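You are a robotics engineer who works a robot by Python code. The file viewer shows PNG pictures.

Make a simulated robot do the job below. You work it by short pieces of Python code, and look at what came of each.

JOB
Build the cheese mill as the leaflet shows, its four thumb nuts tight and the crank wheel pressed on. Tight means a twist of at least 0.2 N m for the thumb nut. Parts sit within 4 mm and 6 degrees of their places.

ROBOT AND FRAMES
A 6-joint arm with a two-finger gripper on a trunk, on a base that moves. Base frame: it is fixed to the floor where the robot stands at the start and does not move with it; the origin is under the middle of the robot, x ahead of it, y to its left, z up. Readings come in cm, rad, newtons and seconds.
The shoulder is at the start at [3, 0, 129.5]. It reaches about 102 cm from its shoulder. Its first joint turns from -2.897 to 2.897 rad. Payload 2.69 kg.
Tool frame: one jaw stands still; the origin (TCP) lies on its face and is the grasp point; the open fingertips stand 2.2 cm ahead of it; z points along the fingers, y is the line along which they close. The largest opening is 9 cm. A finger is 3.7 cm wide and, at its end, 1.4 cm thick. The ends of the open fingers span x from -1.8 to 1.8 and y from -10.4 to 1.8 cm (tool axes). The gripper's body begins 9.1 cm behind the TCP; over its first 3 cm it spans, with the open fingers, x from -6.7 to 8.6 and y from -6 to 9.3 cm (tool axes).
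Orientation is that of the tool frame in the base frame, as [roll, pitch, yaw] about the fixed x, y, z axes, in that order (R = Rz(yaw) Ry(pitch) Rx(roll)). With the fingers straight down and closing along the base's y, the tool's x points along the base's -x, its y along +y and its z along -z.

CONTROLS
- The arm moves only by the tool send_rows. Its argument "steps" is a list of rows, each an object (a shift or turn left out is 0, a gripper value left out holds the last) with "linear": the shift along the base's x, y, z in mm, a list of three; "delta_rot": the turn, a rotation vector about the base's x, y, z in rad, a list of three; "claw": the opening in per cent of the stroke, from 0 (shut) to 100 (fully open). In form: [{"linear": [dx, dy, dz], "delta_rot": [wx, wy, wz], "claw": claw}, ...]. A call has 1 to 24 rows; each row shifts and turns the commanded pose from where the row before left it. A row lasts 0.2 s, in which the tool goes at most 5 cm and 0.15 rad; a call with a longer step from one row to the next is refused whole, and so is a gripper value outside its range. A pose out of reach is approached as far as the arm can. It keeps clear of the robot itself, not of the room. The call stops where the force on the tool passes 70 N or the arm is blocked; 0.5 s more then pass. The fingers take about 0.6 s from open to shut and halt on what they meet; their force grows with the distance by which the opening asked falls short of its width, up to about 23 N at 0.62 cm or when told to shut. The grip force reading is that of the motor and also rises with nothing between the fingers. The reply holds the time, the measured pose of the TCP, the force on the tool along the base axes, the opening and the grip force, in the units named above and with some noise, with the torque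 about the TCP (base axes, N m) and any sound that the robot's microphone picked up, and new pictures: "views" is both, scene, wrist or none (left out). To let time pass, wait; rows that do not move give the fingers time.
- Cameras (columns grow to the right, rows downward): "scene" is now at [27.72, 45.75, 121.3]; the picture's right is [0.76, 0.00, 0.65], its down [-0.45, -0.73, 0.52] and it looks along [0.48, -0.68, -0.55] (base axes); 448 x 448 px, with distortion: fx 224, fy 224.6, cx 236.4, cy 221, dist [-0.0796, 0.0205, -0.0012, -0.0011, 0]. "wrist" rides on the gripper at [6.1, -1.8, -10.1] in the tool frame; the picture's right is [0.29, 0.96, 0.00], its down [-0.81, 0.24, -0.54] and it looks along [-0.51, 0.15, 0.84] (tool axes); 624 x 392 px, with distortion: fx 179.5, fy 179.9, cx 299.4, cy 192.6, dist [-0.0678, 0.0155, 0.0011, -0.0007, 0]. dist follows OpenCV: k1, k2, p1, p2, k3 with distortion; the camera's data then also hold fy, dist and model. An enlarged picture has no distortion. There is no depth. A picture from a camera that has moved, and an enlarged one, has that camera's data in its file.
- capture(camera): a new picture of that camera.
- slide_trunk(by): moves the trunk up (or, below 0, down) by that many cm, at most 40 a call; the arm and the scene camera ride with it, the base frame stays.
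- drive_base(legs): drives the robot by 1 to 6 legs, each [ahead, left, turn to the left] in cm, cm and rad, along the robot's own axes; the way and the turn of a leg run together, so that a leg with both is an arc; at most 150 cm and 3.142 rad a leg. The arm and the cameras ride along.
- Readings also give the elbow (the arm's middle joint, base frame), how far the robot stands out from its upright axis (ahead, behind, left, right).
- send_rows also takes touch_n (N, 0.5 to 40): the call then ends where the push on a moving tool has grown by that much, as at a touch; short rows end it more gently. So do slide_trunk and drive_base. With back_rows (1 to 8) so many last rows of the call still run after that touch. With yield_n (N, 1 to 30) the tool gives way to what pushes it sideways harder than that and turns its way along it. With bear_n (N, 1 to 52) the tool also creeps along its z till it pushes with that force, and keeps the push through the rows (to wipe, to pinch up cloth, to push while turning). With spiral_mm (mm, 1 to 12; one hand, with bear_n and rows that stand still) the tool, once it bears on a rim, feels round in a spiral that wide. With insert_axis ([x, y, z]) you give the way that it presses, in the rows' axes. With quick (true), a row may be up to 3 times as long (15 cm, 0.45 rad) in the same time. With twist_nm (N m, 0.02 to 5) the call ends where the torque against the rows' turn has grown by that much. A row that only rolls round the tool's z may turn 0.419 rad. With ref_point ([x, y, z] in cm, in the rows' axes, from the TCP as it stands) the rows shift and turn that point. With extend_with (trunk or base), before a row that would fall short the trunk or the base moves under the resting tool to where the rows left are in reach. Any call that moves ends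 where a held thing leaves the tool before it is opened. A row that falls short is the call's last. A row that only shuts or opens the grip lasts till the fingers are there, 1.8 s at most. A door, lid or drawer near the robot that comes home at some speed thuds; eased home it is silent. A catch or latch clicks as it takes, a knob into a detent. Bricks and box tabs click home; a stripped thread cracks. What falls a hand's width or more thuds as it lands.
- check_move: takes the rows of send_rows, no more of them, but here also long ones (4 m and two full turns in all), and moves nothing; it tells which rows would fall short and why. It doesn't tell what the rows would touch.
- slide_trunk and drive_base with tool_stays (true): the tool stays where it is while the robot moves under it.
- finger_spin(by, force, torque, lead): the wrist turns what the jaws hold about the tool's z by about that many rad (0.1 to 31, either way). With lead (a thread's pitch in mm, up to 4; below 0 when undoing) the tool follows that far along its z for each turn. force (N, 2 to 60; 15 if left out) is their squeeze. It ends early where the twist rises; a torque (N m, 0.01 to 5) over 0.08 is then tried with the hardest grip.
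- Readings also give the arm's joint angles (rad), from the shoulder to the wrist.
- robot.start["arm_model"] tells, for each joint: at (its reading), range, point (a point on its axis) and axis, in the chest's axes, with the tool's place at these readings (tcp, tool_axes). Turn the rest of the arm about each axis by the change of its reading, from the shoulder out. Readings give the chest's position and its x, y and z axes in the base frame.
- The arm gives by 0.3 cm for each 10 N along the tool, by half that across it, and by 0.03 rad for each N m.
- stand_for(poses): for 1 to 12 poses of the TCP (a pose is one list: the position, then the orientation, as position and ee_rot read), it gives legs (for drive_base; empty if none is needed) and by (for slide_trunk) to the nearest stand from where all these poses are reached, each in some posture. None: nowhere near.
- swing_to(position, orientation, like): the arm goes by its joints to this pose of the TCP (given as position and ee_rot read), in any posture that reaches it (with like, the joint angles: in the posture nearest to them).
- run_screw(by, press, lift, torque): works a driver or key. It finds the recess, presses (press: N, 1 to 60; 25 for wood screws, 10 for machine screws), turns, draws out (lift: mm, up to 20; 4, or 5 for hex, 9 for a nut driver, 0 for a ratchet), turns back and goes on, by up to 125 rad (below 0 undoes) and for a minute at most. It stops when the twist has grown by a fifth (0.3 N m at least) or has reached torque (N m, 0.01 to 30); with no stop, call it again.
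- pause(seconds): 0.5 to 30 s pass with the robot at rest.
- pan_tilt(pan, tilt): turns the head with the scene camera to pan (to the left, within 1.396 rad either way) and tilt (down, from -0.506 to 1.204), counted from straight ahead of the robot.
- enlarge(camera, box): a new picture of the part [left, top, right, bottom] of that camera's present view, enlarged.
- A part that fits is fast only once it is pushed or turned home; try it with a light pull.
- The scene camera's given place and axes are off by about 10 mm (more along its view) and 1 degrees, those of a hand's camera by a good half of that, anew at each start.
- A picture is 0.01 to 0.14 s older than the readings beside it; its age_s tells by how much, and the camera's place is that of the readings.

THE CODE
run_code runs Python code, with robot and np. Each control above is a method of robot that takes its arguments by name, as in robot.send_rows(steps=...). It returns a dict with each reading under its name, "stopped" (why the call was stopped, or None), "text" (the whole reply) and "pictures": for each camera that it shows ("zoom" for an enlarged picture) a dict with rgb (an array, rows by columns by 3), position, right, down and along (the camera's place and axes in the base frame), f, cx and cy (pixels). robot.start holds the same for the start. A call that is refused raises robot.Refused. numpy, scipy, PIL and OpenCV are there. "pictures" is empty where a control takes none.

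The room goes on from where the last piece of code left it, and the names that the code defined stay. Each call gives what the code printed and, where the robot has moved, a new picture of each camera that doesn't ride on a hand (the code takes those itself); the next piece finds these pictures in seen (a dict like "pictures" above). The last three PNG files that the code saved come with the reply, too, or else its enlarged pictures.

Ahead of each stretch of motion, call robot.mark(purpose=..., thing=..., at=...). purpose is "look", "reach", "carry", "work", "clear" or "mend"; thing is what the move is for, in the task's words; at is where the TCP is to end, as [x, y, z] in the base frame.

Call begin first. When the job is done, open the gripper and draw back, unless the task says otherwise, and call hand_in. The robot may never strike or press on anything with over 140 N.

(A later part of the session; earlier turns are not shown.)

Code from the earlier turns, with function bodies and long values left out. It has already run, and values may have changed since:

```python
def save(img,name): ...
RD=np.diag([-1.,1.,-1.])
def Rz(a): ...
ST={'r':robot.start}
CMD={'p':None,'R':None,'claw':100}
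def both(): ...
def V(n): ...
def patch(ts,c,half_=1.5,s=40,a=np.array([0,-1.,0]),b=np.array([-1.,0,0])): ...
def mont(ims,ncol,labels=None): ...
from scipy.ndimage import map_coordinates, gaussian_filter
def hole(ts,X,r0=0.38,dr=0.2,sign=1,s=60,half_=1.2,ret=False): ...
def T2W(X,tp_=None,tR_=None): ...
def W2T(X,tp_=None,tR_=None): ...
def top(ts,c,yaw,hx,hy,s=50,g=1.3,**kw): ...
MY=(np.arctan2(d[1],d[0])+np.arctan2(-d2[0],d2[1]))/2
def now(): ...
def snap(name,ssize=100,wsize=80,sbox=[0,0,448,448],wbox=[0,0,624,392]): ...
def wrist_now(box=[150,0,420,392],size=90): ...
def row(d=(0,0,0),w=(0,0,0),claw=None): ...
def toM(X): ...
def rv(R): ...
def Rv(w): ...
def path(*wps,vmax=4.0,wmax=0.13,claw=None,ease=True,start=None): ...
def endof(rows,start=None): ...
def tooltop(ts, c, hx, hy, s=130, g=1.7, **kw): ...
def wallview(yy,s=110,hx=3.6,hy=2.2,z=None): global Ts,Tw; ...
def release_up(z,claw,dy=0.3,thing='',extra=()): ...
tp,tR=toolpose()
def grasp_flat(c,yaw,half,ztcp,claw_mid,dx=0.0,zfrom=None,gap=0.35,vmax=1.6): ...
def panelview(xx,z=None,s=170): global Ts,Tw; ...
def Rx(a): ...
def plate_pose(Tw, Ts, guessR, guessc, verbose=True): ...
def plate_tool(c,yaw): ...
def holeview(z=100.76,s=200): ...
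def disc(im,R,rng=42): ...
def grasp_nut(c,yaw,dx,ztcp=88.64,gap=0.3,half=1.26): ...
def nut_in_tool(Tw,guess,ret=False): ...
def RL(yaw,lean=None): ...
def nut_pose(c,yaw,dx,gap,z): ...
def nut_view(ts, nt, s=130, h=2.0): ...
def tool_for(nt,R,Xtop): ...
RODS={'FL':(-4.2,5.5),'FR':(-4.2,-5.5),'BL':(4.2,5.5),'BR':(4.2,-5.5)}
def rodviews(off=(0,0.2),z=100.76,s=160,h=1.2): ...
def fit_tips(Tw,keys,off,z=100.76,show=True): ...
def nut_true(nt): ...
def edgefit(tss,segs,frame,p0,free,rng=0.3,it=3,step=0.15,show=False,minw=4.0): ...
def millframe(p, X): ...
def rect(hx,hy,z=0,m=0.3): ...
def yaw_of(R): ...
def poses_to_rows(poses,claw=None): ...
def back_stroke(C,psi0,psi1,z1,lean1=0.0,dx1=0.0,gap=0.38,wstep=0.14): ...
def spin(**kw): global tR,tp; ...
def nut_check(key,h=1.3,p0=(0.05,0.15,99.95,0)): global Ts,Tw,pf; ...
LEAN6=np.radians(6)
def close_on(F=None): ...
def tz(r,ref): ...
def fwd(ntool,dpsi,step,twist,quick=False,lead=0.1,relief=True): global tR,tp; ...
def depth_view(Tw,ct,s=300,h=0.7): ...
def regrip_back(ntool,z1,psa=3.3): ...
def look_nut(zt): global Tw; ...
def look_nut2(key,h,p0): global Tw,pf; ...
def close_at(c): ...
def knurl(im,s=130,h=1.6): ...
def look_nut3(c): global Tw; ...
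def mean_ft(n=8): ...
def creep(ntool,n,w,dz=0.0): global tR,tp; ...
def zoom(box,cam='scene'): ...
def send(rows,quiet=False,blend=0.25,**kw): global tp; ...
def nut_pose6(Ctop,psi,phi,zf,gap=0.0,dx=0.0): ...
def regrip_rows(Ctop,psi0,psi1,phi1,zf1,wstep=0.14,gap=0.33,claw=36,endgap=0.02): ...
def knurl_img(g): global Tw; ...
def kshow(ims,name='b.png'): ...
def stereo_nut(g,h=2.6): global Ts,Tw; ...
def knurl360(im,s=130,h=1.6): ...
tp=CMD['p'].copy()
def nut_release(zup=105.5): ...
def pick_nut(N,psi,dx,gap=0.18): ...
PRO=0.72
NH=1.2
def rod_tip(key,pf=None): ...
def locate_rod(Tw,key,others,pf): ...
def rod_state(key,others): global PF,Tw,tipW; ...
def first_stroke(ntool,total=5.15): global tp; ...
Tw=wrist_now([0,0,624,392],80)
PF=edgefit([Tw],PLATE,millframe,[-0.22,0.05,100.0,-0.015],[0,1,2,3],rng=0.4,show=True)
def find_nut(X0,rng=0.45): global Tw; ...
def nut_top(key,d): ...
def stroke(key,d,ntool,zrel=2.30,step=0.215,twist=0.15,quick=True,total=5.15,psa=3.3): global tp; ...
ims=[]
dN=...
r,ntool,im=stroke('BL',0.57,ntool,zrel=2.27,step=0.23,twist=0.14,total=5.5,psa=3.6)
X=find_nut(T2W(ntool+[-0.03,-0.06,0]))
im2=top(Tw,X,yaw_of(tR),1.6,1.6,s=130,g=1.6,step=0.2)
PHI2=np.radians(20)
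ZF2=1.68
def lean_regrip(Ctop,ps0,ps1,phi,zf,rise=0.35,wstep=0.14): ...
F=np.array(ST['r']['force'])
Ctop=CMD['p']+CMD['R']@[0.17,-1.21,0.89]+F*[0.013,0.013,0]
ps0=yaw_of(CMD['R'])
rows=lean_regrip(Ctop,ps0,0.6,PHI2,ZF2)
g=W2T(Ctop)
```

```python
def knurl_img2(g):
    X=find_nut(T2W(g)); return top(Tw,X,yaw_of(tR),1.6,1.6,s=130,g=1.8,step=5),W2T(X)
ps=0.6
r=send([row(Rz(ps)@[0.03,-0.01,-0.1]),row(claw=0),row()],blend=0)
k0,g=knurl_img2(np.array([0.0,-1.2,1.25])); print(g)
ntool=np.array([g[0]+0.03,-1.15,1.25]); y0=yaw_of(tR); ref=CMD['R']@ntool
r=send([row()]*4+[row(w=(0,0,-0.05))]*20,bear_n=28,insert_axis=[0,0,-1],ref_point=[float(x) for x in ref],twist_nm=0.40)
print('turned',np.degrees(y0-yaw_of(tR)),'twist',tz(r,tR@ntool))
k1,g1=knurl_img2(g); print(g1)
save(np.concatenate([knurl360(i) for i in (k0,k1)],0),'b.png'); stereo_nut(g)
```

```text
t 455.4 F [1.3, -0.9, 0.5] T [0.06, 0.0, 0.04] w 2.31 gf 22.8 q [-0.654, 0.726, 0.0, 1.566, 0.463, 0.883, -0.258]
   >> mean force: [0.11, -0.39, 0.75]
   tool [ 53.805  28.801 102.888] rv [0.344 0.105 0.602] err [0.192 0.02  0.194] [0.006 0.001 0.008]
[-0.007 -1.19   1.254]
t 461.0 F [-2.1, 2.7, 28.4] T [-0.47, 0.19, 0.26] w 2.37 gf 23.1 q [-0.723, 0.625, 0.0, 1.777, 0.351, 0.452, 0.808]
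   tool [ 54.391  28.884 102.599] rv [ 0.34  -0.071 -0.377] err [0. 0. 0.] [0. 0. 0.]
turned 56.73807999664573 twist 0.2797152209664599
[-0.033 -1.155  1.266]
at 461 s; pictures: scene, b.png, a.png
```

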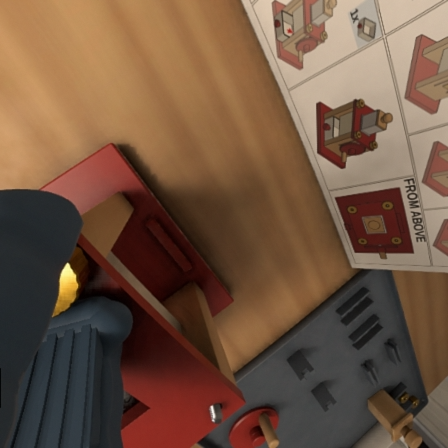

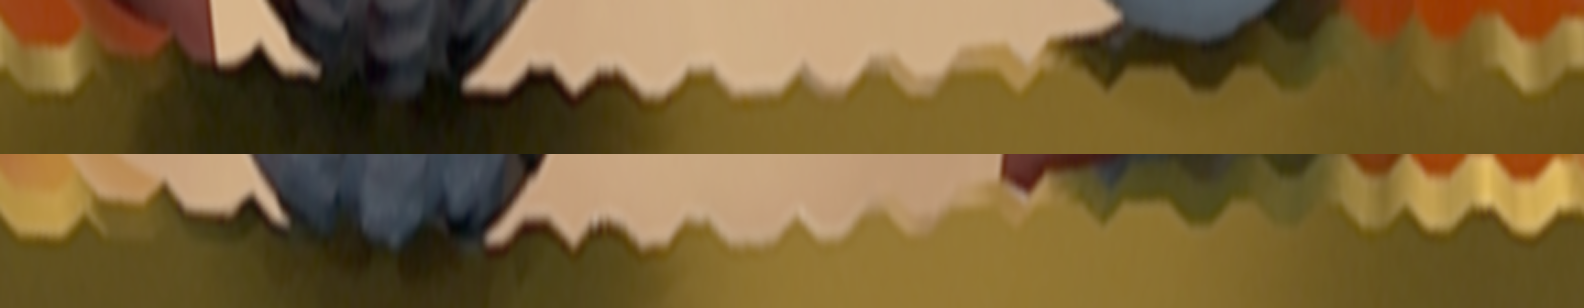

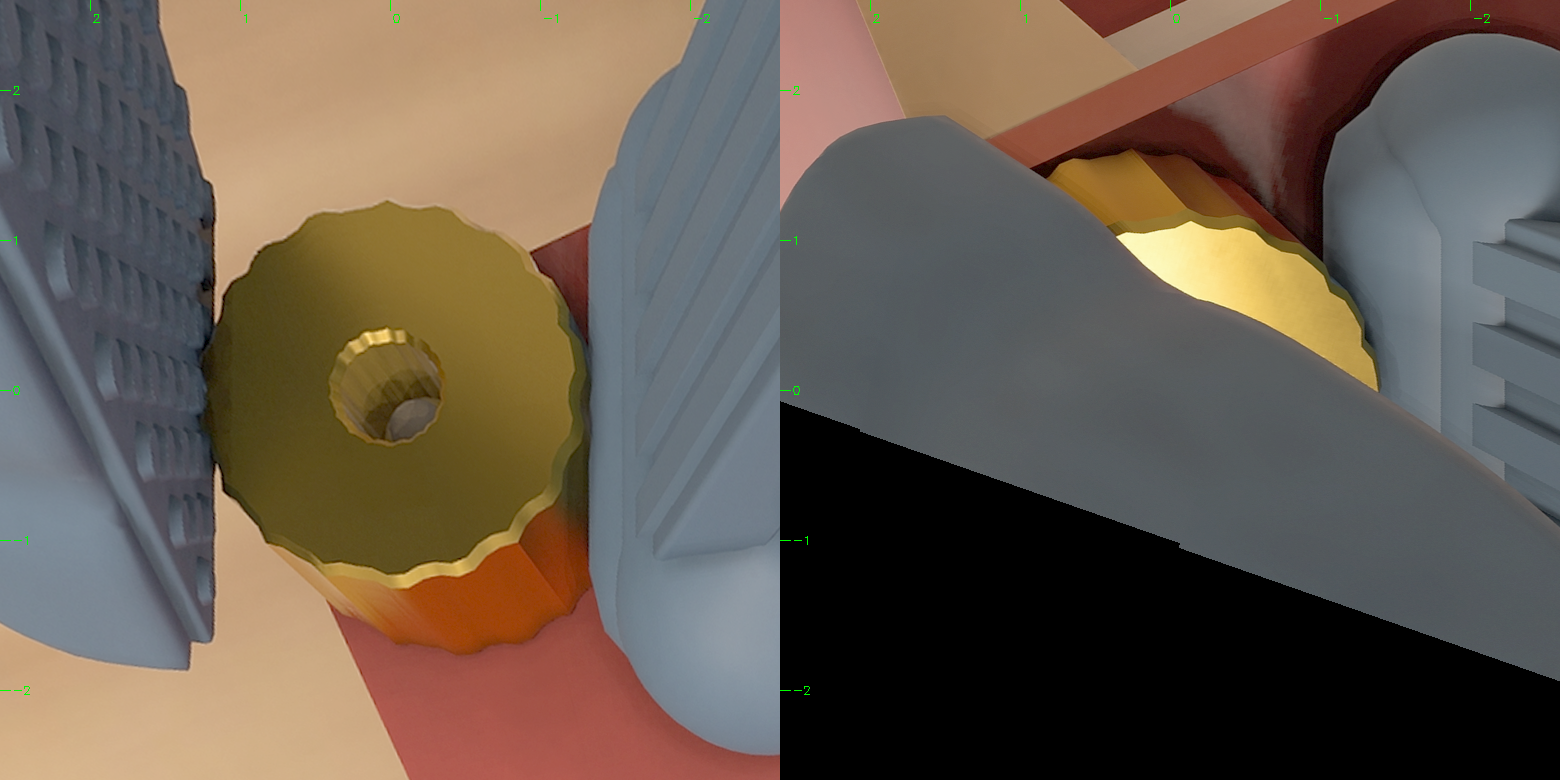

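```python
y0=yaw_of(tR); ref=CMD['R']@ntool
r=send([row(w=(0,0,-0.04))]*18,bear_n=28,insert_axis=[0,0,-1],ref_point=[float(x) for x in ref],twist_nm=0.12)
print('turned',np.degrees(y0-yaw_of(tR)),'twist',tz(r,tR@ntool))
k2,g1=knurl_img2(g); print(g1)
save(np.concatenate([knurl360(i) for i in (k0,k1,k2)],0),'b.png'); stereo_nut(g)
```

```text
t 464.2 F [-0.2, -3.0, 2.0] T [-0.05, 0.04, 0.08] w 2.4 gf 23.6 q [-0.759, 0.607, 0.0, 1.799, 0.129, 0.396, 1.3]
   >> stopped in row 8: the torque grew by the amount asked; the commanded pose is now the measured one
   tool [ 54.542  28.918 102.603] rv [ 0.327 -0.116 -0.646] err [0. 0. 0.] [0. 0. 0.]
turned 15.548738918512866 twist 0.06853158227126674
[ 0.045 -1.184  1.256]
at 464 s; pictures: scene, b.png, a.png
```

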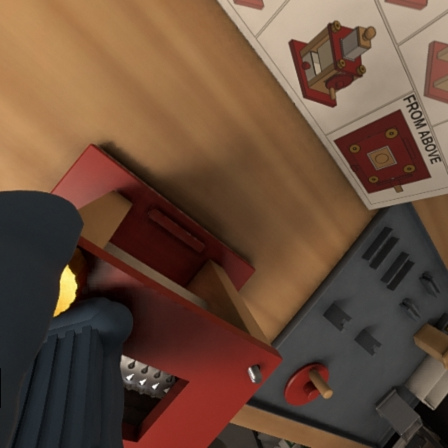

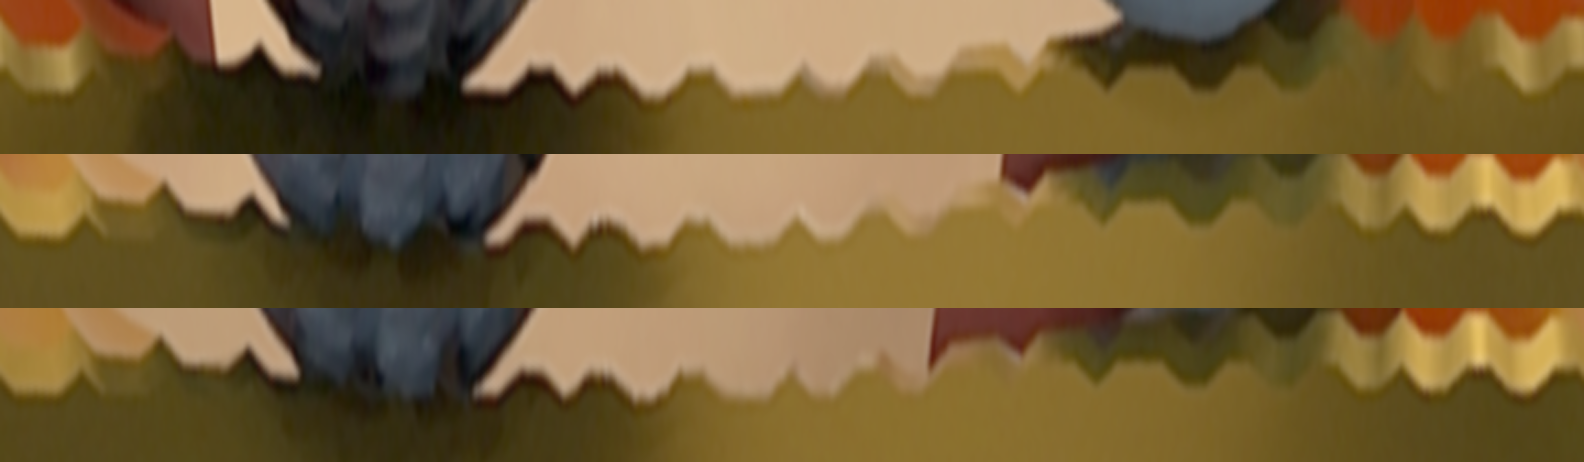

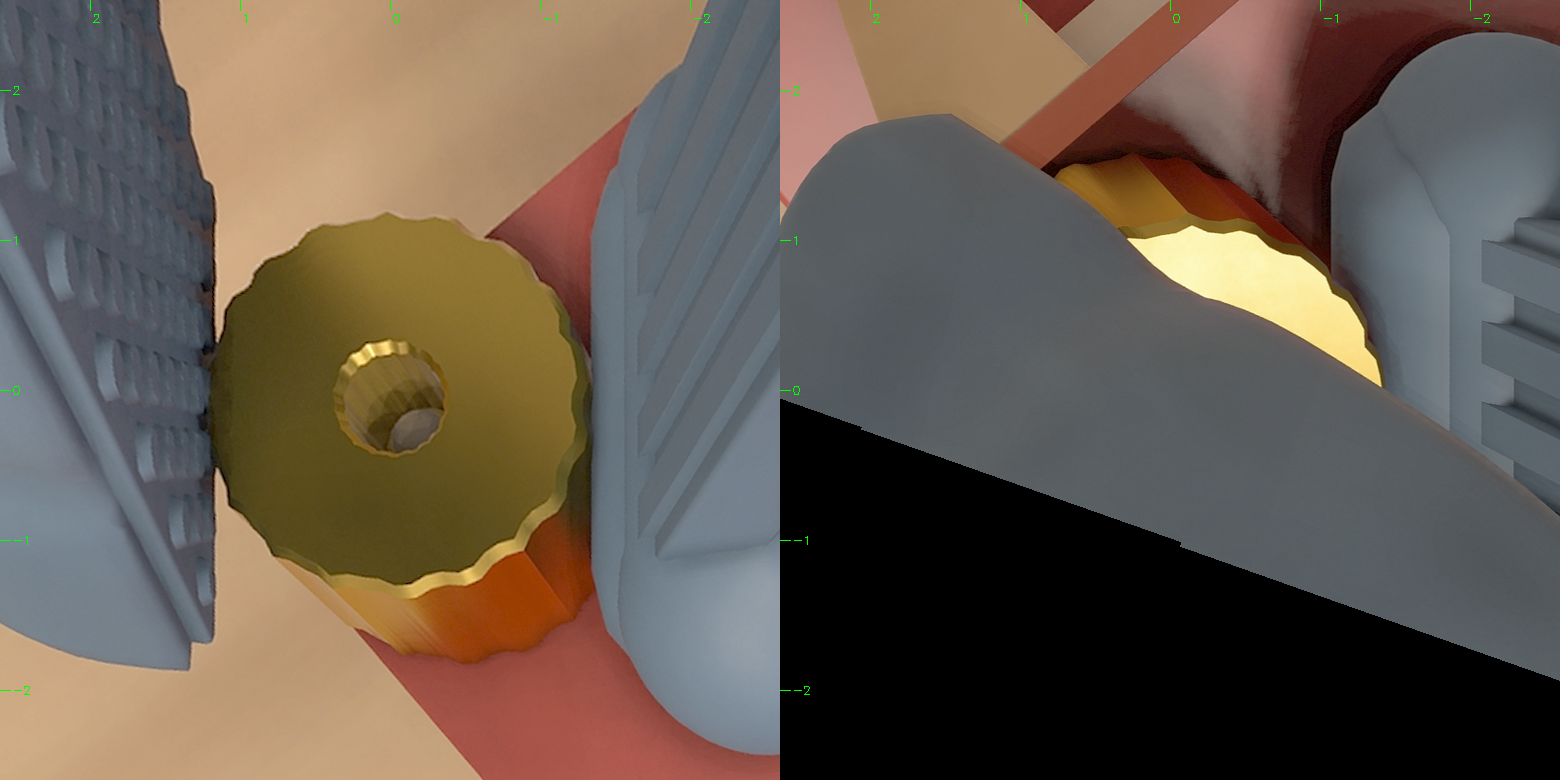

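```python
c=(73,-36,87.55)
ims=[top(V(n),c,0,9,12,s=33,g=1.6,step=2) for n in ['s43','w43','s34','w34']]
save(mont(ims,2,['s43','w43','s34','w34']),'a.png')
for n in ['s43','w43','s34','w34','s1','w1','s2','w2','s0','w0']: print(n,V(n)[0]['position'])
ims=[top(V(n),c,0,9,12,s=33,g=1.6,step=2) for n in ['s1','w1','s2','w2']]
save(mont(ims,2,['s1','w1','s2','w2']),'b.png')
```

```text
s43 [ 78.287 -11.519  97.296]
w43 [ 68.278 -18.34  101.29 ]
s34 [ 50.924 -24.299  97.111]
w34 [ 40.856 -30.665 101.725]
s1 [ 36.314  29.46  119.891]
w1 [ 22.842  24.952 121.605]
s2 [ 50.443  19.512 121.96 ]
w2 [ 36.965  14.965 123.676]
s0 [ 29.336  44.64  119.923]
w0 [ 15.852  40.183 121.665]
at 464 s; pictures: a.png, b.png
```

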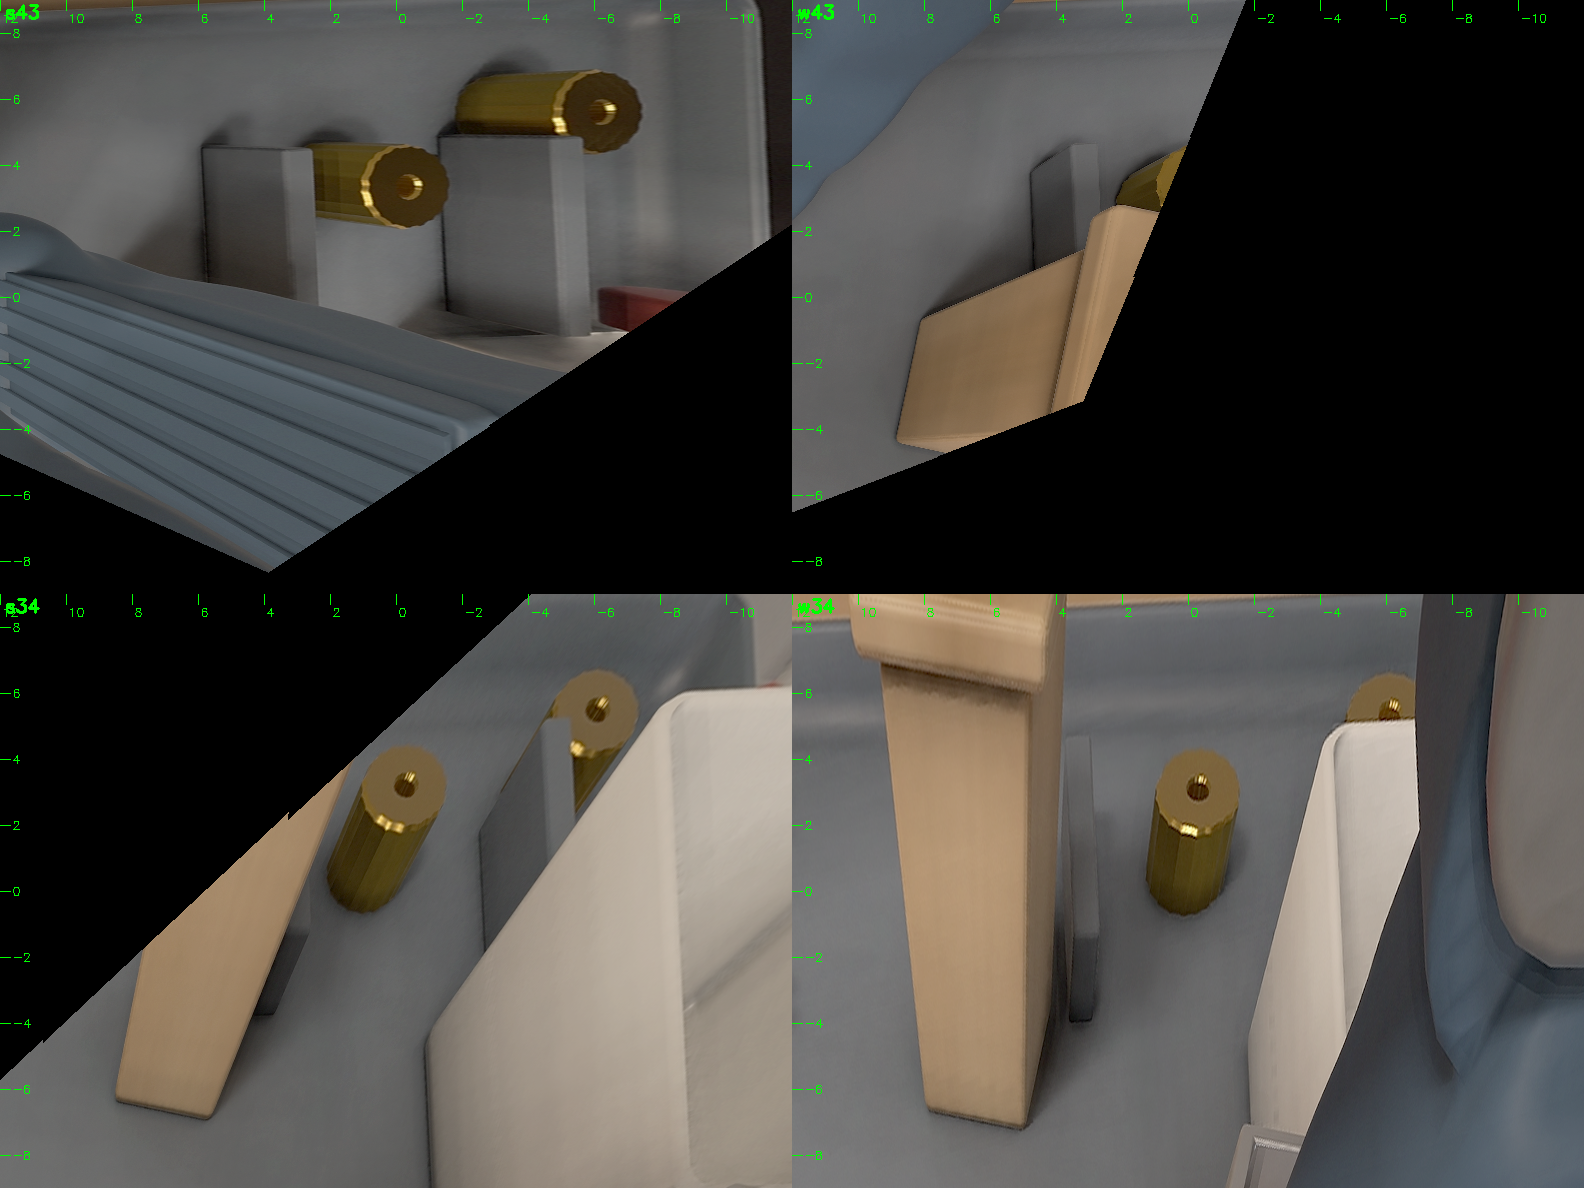

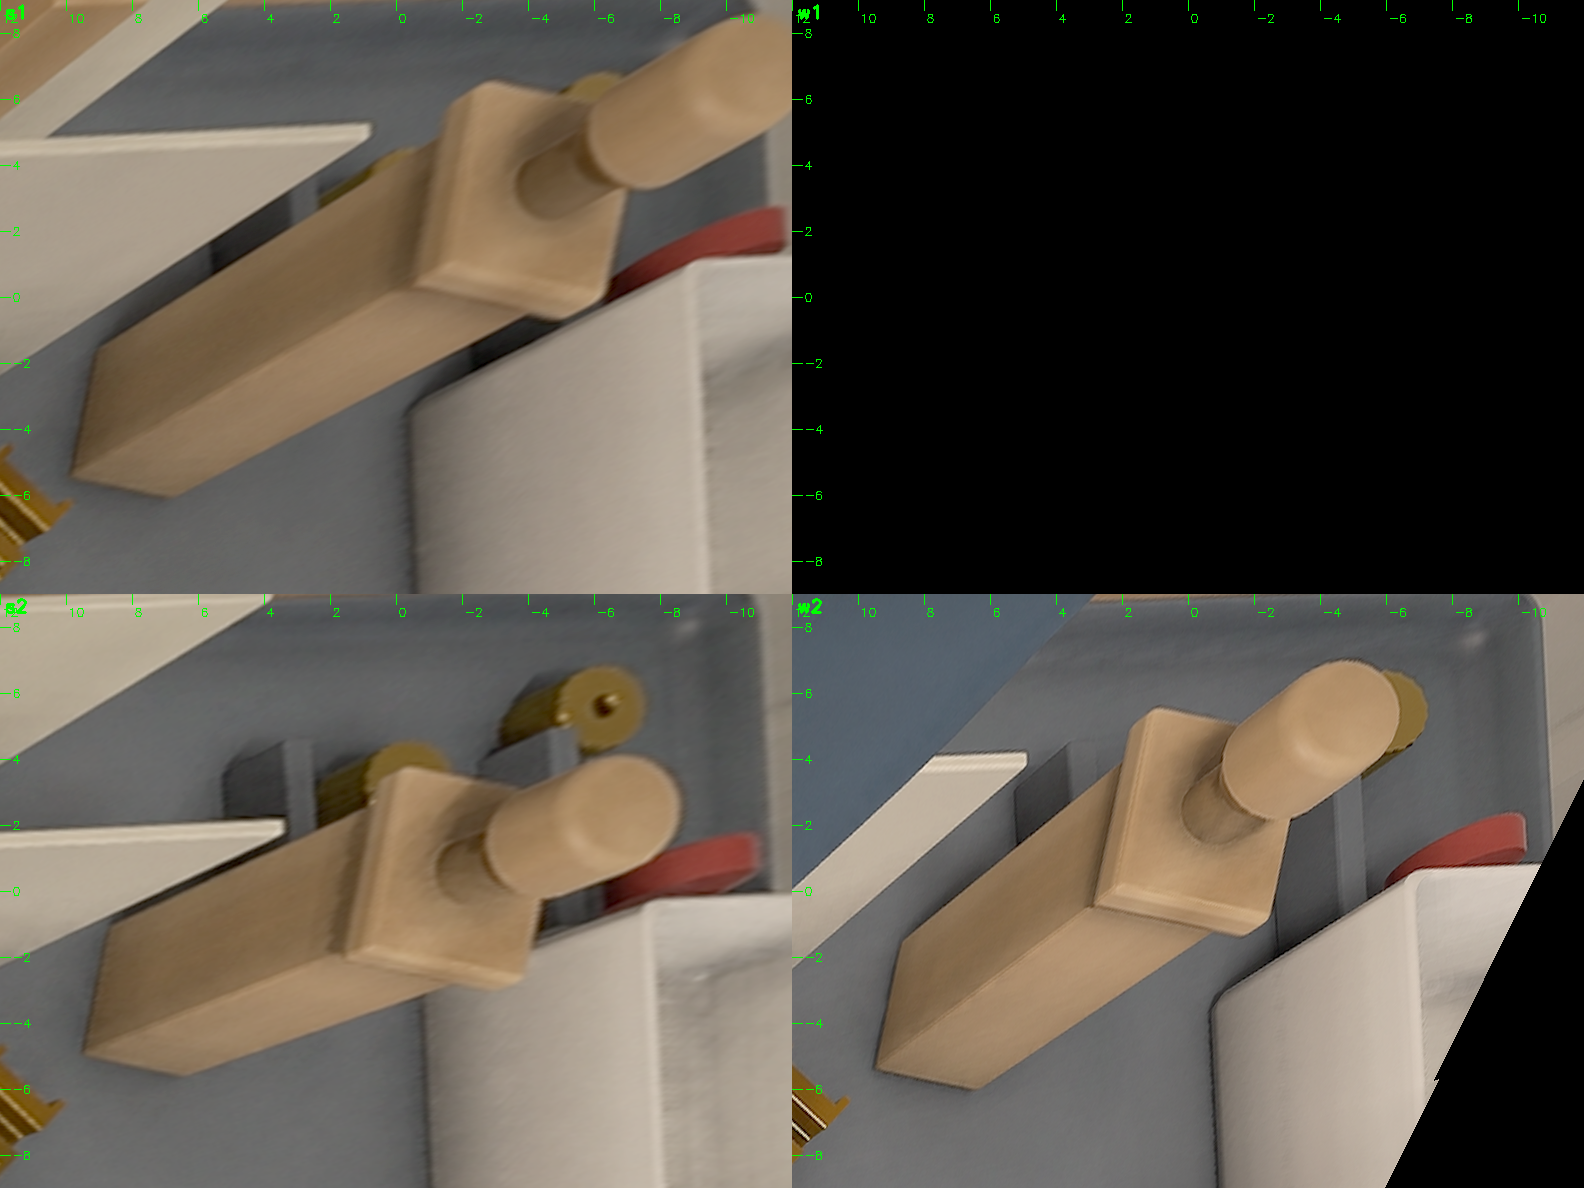

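```python
rows=nut_release(105.5); rows[1]['claw']=33.0; rows[3]['claw']=37.0
rows[0],rows[1],rows[2]=row((0,0,0.1)),row(claw=30),row(Rz(yaw_of(CMD['R']))@[0,0.08,0.7],claw=33)
r=send(rows,quiet=True,blend=0); print(r['force'],r['stopped'])
N3=np.array([76.25,-36.3,87.55]); psi=np.radians(-88)
a=nut_pose(N3,psi,0.0,0.3,92.3)
robot.mark(purpose='reach',thing='thumb nut',at=[float(a[0]),float(a[1]),88.5])
rows=path(((62,8,106),RL(-0.9,0.2)),((75.5,-30,102),RL(psi)),((a[0],a[1],98.5),None),vmax=4.5)
rows+=path((a,None),vmax=2.5,start=endof(rows))
print(len(rows),robot.check_move(steps=rows[:24])['text'])
r=send(rows+[row()],blend=0.5)
Ts,Tw=snap('45')
im=[top(Tw,(76,-39,87.55),0,7,9,s=45,g=1.6),top(Ts,(76,-39,87.55),0,7,9,s=45,g=1.6)]
save(mont(im,2),'a.png'); both()
```

```text
[0.0, -0.5, -0.4] None
21 every row is in reach
t 470.8 F [-0.1, -0.5, 0.4] T [0.01, 0.04, -0.01] w 3.38 gf 0.0 q [0.314, 1.038, 0.0, 1.204, 0.049, 0.812, 1.185]
   tool [ 77.718 -36.373  92.46 ] rv [ 0.075 -0.068 -1.531] err [-0.042 -0.064  0.08 ] [ 0.001 -0.002  0.002]
at 471 s; pictures: scene, a.png, both.png
```

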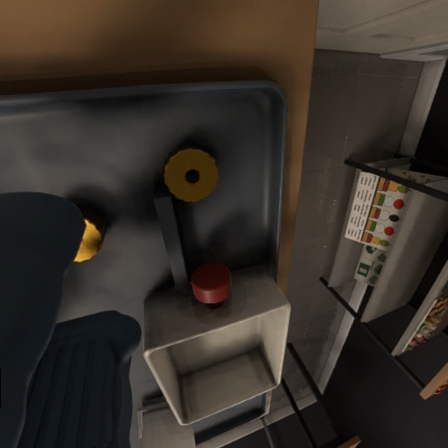

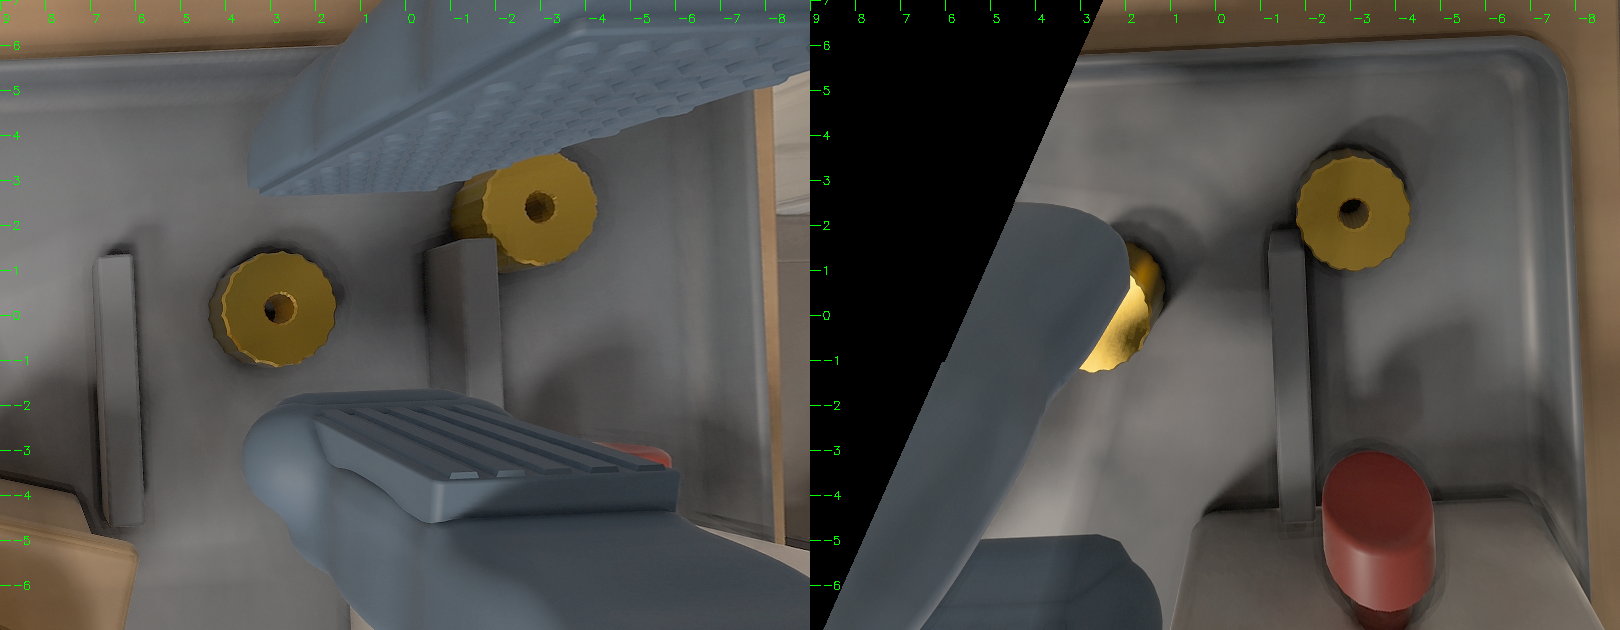

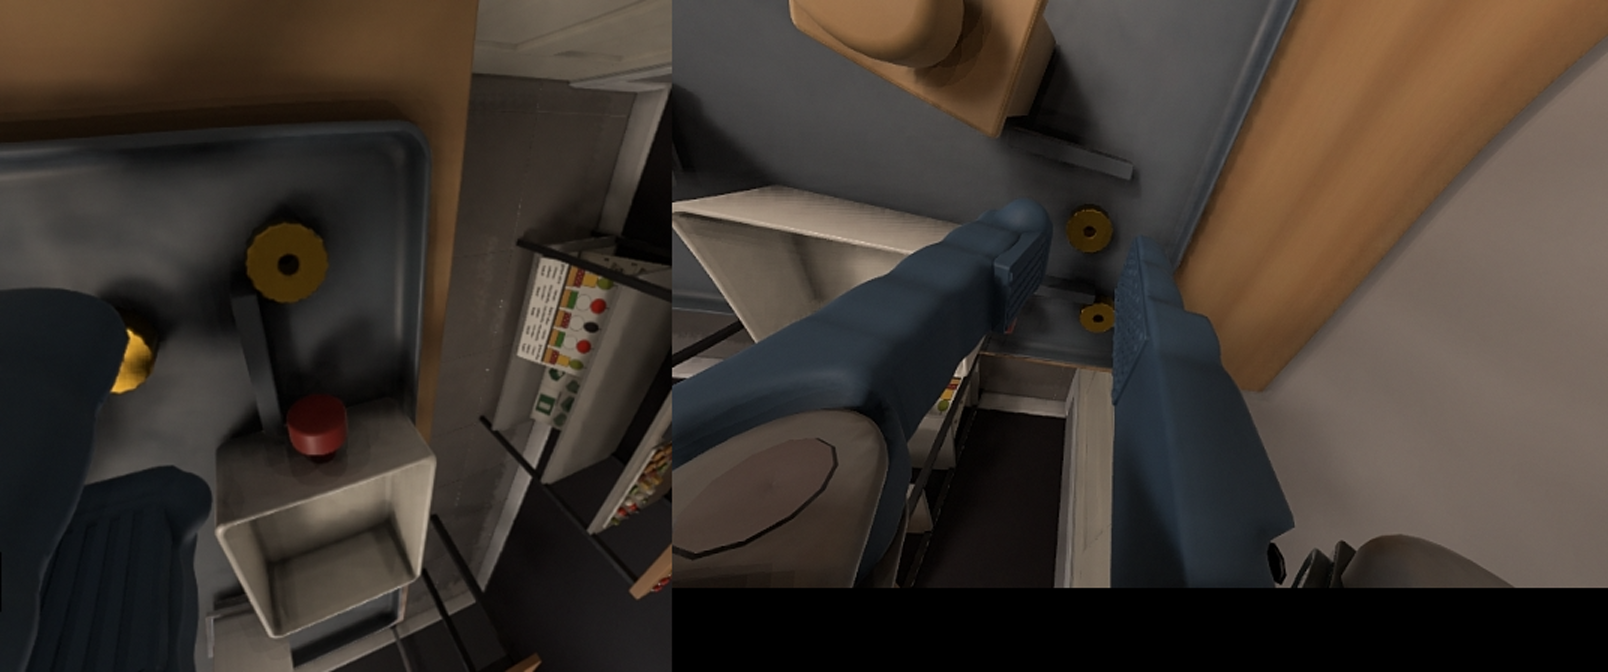

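```python
X,rr=hole(Tw,N3+[-0.1,0.1,0],r0=1.25,dr=0.12,sign=0,s=80,half_=2.0); print(X,rr); N3=X
r=pick_nut(N3,psi,0.0,gap=0.15)
if r['stopped'] and tp[2]<88.85:
    r=send([row(claw=30),row(claw=0),row()],blend=0)
Ts,Tw=snap('46')
im=[top(Tw,(77.5,-42,87.55),0,5,5,s=80,g=1.8),top(Ts,(77.5,-42,87.55),0,5,5,s=80,g=1.8)]
save(mont(im,2),'b.png')
g=np.array([0.0,-1.29,0.9]); stereo_nut(g)
```

```text
[ 76.16 -36.18  87.55] 1.2600882255399426
t 474.0 F [0.3, 1.1, 0.1] T [-0.02, 0.05, 0.01] w 3.38 gf 0.1 q [0.311, 1.094, 0.0, 1.204, 0.038, 0.754, 1.204]
   >> stopped in row 10: the force on the tool changed by as much as was asked; the commanded pose now lies on the row's line, as far along as the tool got
   tool [ 77.709 -36.183  88.574] rv [ 0.067 -0.071 -1.54 ] err [ 0.147 -0.051  0.   ] [-0.004 -0.001 -0.006]
t 474.9 F [-0.1, 0.4, 0.8] T [0.01, -0.01, 0.03] w 2.4 gf 23.0 q [0.311, 1.096, 0.0, 1.201, 0.04, 0.759, 1.203]
   >> mean force: [-0.21, -0.01, 0.06]
   tool [ 77.624 -35.985  88.618] rv [ 0.067 -0.07  -1.54 ] err [0.062 0.146 0.044] [-0.004 -0.    -0.006]
at 475 s; pictures: scene, b.png, a.png
```

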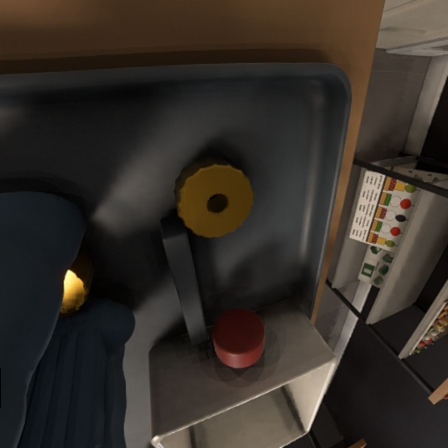

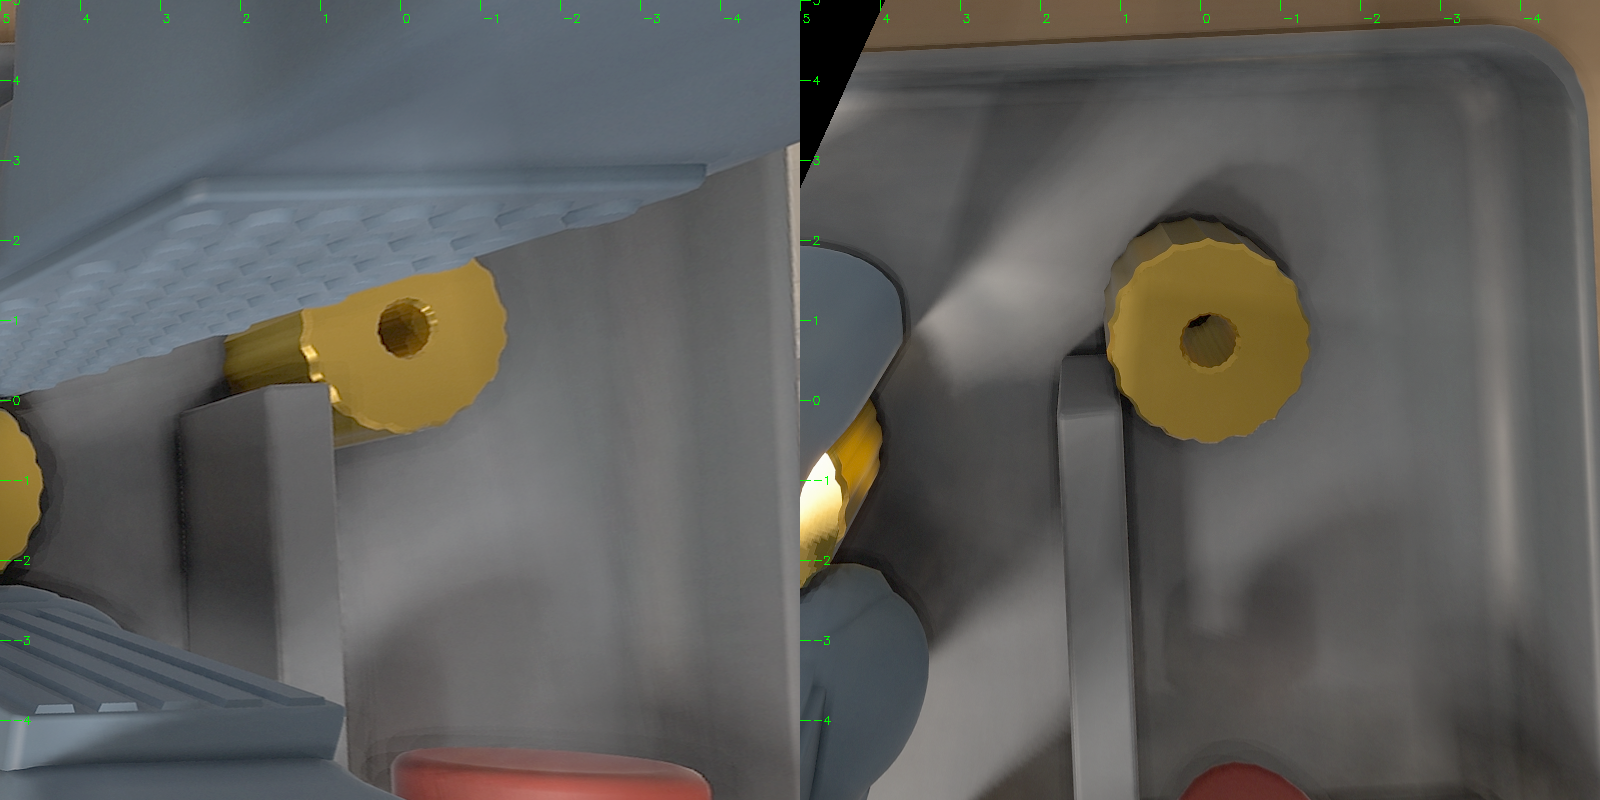

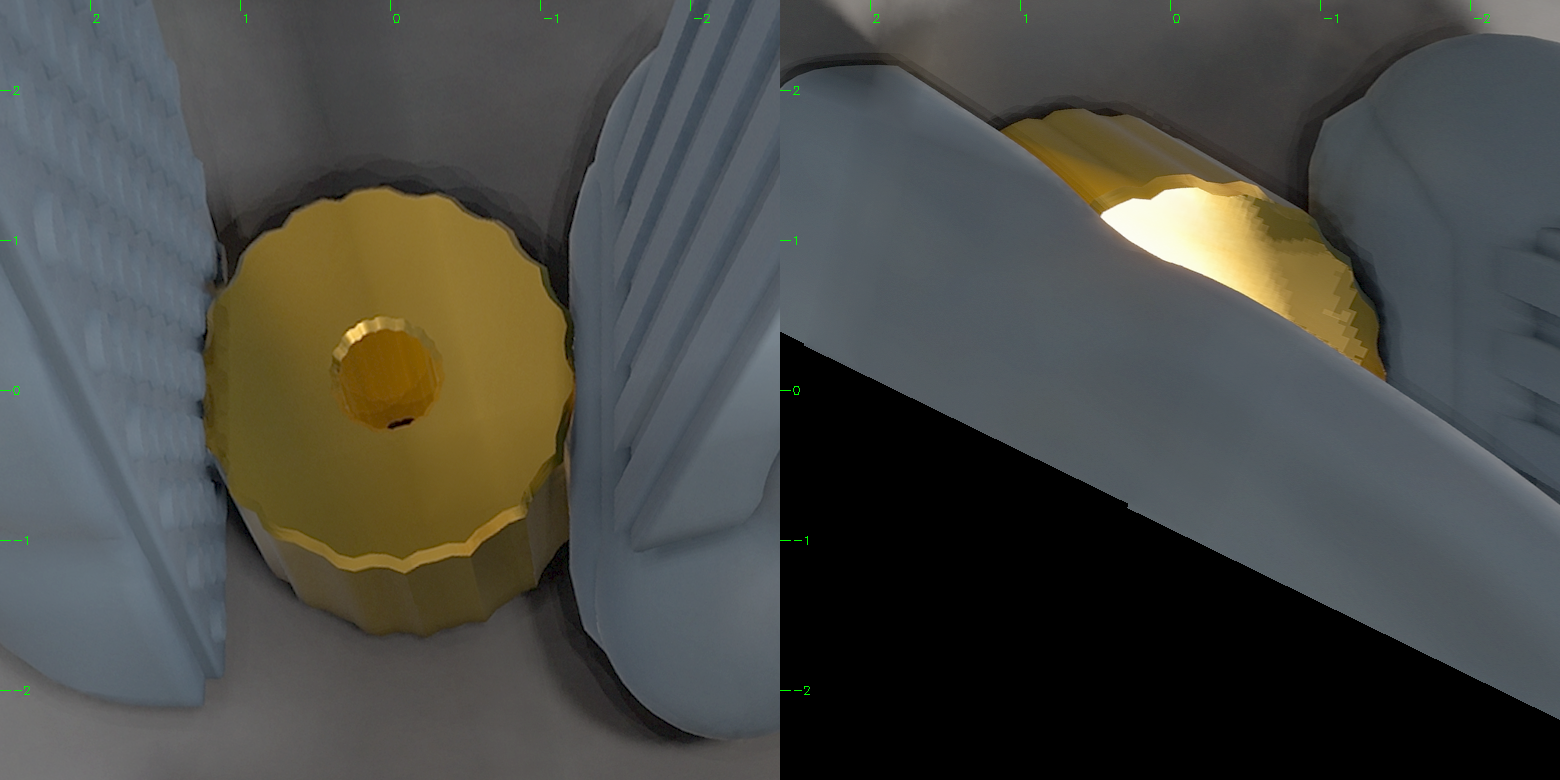

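```python
def plate_segs(cam,pf):
    c=(toM(cam)-[pf[0],pf[1],0])@Rz(pf[3]); segs=[]
    for hx,hy,sg in((5.5,6.8,1),(2.16,2.56,-1)):
        for A,B,n in rect(hx,hy,0,0.35):
            ax=0 if n[0] else 1; s_=np.sign(A[ax]); vis=(c[ax]-A[ax])*s_*sg>0
            z=-0.8 if vis else 0.0
            segs.append(((A[0],A[1],z),(B[0],B[1],z),n))
    return segs
def plate_fit(Tw,p0,rng=0.3,show=True):
    return edgefit([Tw],plate_segs(Tw[0]['position'],p0),millframe,p0,[0,1,2,3],rng=rng,show=show)
print('check on stored',plate_fit(V('w44'),[-0.25,0.05,100.0,-0.015]),plate_fit(V('w42'),[-0.25,0.05,100.0,-0.015]))
nt=np.array([-0.11,-1.28,0.89]); key='FL'; PF=np.array([-0.27,0.05,100.0,-0.015]); tipW=rod_tip(key)
pH=tool_for(nt,RL(3.3),tipW+[0,0,NH+0.8]); print(pH)
robot.mark(purpose='carry',thing='thumb nut',at=[float(pH[0]),float(pH[1]),float(pH[2]-1.1)])
p0=CMD['p']
rows=path((p0+[0,0,1.2],None),(p0+[0,0,4.0],None),(p0+[0,0,9.0],RL(psi+0.1)),vmax=2.5,ease=False)
rows+=path(((73,-27,102),RL(-0.6)),((62,-4,106),RL(0.9)),((51,17,107),RL(2.4)),(pH+[0.6,-1.5,2.2],RL(3.1)),(pH,RL(3.3)),vmax=4.0,wmax=0.148,start=endof(rows))
print(len(rows),robot.check_move(steps=rows[:24])['text'])
r=send(rows+[row()],blend=0.5)
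Ts,Tw=snap('47')
pf=plate_fit(Tw,PF,rng=0.4); print(pf)
im=[top(Tw,millframe(pf,np.array([0,0,0.])),MY+pf[3],8,9,s=45),top(Ts,millframe(pf,np.array([0,0,0.])),MY+pf[3],8,9,s=45)]
save(mont(im,2),'b.png'); stereo_nut(nt,2.0)
```

```text
inliers [(85, 86, -0.0), (40, 45, -0.001), (22, 68, 0.0), (46, 47, 0.001), (13, 18, 0.004), (8, 18, -0.012), (14, 24, -0.009), (4, 4, 0.021)]
inliers [(63, 63, -0.011), (80, 84, 0.006), (67, 68, -0.001), (36, 59, 0.009), (28, 29, 0.0), (29, 29, -0.008), (20, 20, -0.009), (4, 9, -0.001)]
check on stored [ -0.241   0.09  100.065  -0.015] [-0.19   0.042 99.984 -0.016]
[ 45.906  26.732 103.718]
37 every row is in reach
t 483.9 F [0.0, 1.0, -0.8] T [-0.03, 0.03, 0.0] w 2.4 gf 23.3 q [-0.887, 0.606, 0.0, 1.726, -0.082, 0.873, -2.353]
   tool [ 45.906  26.584 103.732] rv [ 0.001 -0.135 -2.984] err [-0.031 -0.075  0.024] [-0.     0.003 -0.001]
inliers [(76, 78, 0.0), (40, 65, -0.001), (21, 64, 0.037), (60, 63, -0.001), (10, 26, 0.024), (19, 29, -0.021), (23, 24, -0.011), (22, 22, 0.015)]
[ -0.062   0.04  100.064  -0.015]
at 484 s; pictures: scene, b.png, a.png
```

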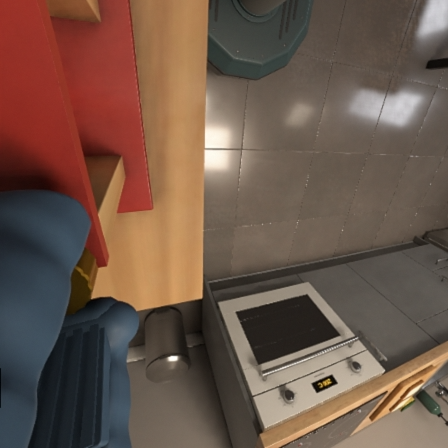

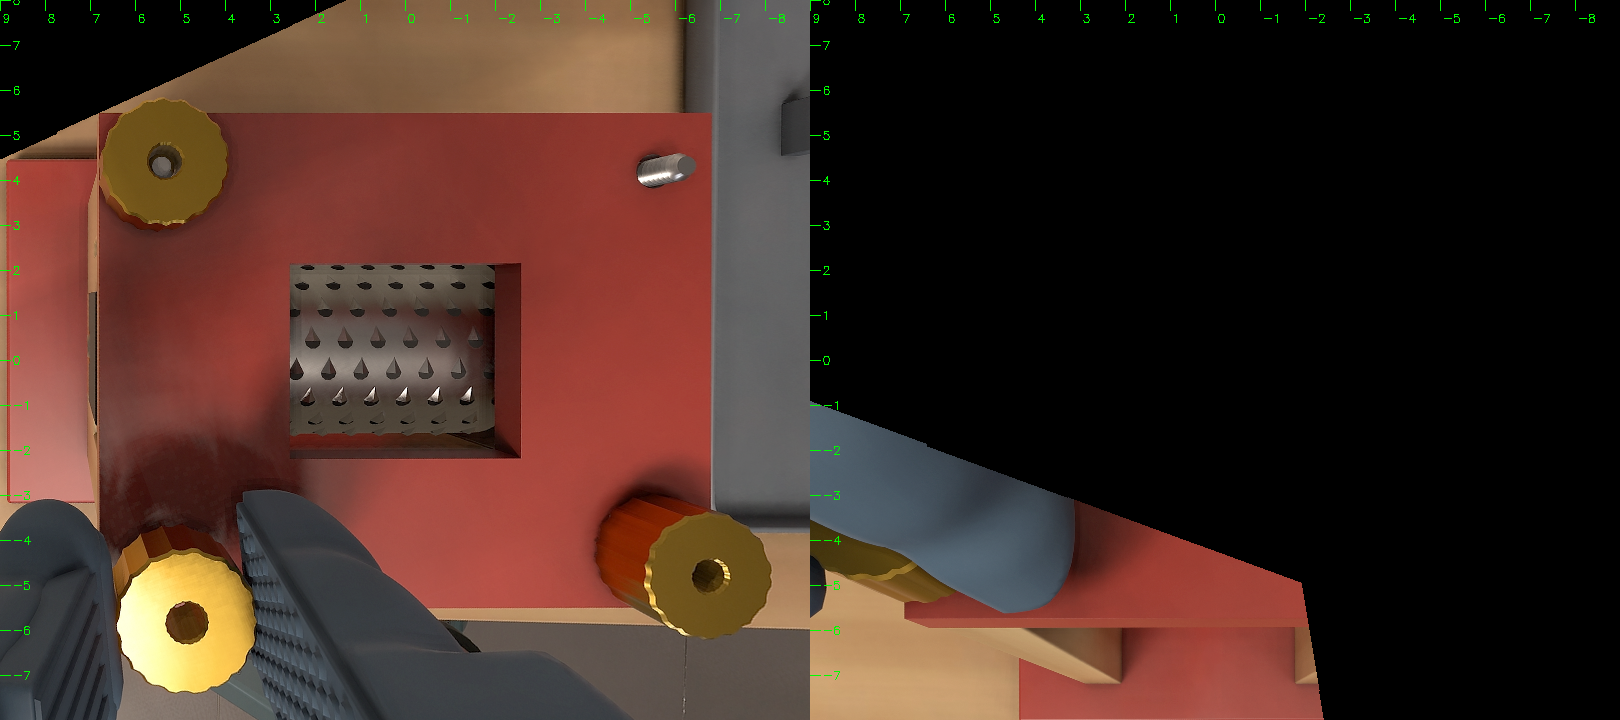

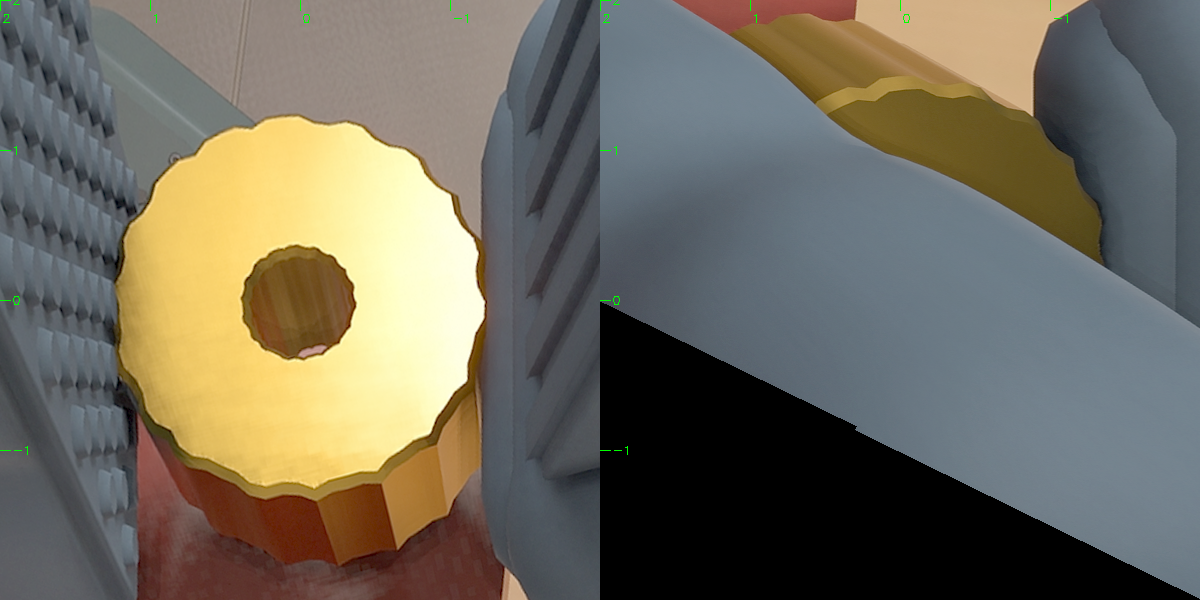

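```python
def rod_state(key,others):
    global Tw,PF,tipW
    Tw=wrist_now([0,0,624,392],80)
    PF=plate_fit(Tw,PF,rng=0.3); print('plate',PF)
    tipW=locate_rod(Tw,key,others,PF) if others else rod_tip(key)+[-0.04,0.025,0]
    d=tipW+[0,0,NH]-T2W(nt); print('to go',d); return d
PF=pf.copy(); nt=nt+[0.02,0.01,0]
d=rod_state('FL',['BR'])
r=send([row((d[0],d[1],0.5*(d[2]+0.12))),row((0,0,0.5*(d[2]+0.12))),row()],blend=0)
d=rod_state('FL',['BR']); save(nut_view(Tw,nt),'a.png')
```

```text
inliers [(76, 78, 0.001), (40, 64, 0.0), (21, 66, 0.04), (60, 63, 0.0), (10, 24, 0.025), (22, 29, -0.02), (23, 24, -0.009), (23, 24, 0.016)]
plate [ -0.062   0.043 100.065  -0.015]
BR [-0.038  0.016  0.   ] 0.199
to go [ 0.122  0.106 -0.723]
t 484.7 F [-0.2, -1.5, -0.8] T [0.0, 0.03, 0.02] w 2.4 gf 22.6 q [-0.887, 0.621, 0.0, 1.719, -0.082, 0.864, -2.351]
   tool [ 46.059  26.767 103.   ] rv [-0.002 -0.138 -2.986] err [ 0.     0.002 -0.105] [-0.002  0.005 -0.004]
inliers [(76, 78, 0.0), (43, 64, -0.008), (28, 68, 0.027), (58, 62, -0.001), (8, 21, 0.03), (26, 29, 0.001), (22, 24, -0.008), (22, 22, 0.016)]
plate [ -0.133  -0.02  100.175  -0.016]
BR [-0.038  0.014  0.   ] 0.202
to go [-0.062 -0.064 -0.008]
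at 485 s; pictures: scene, a.png
```

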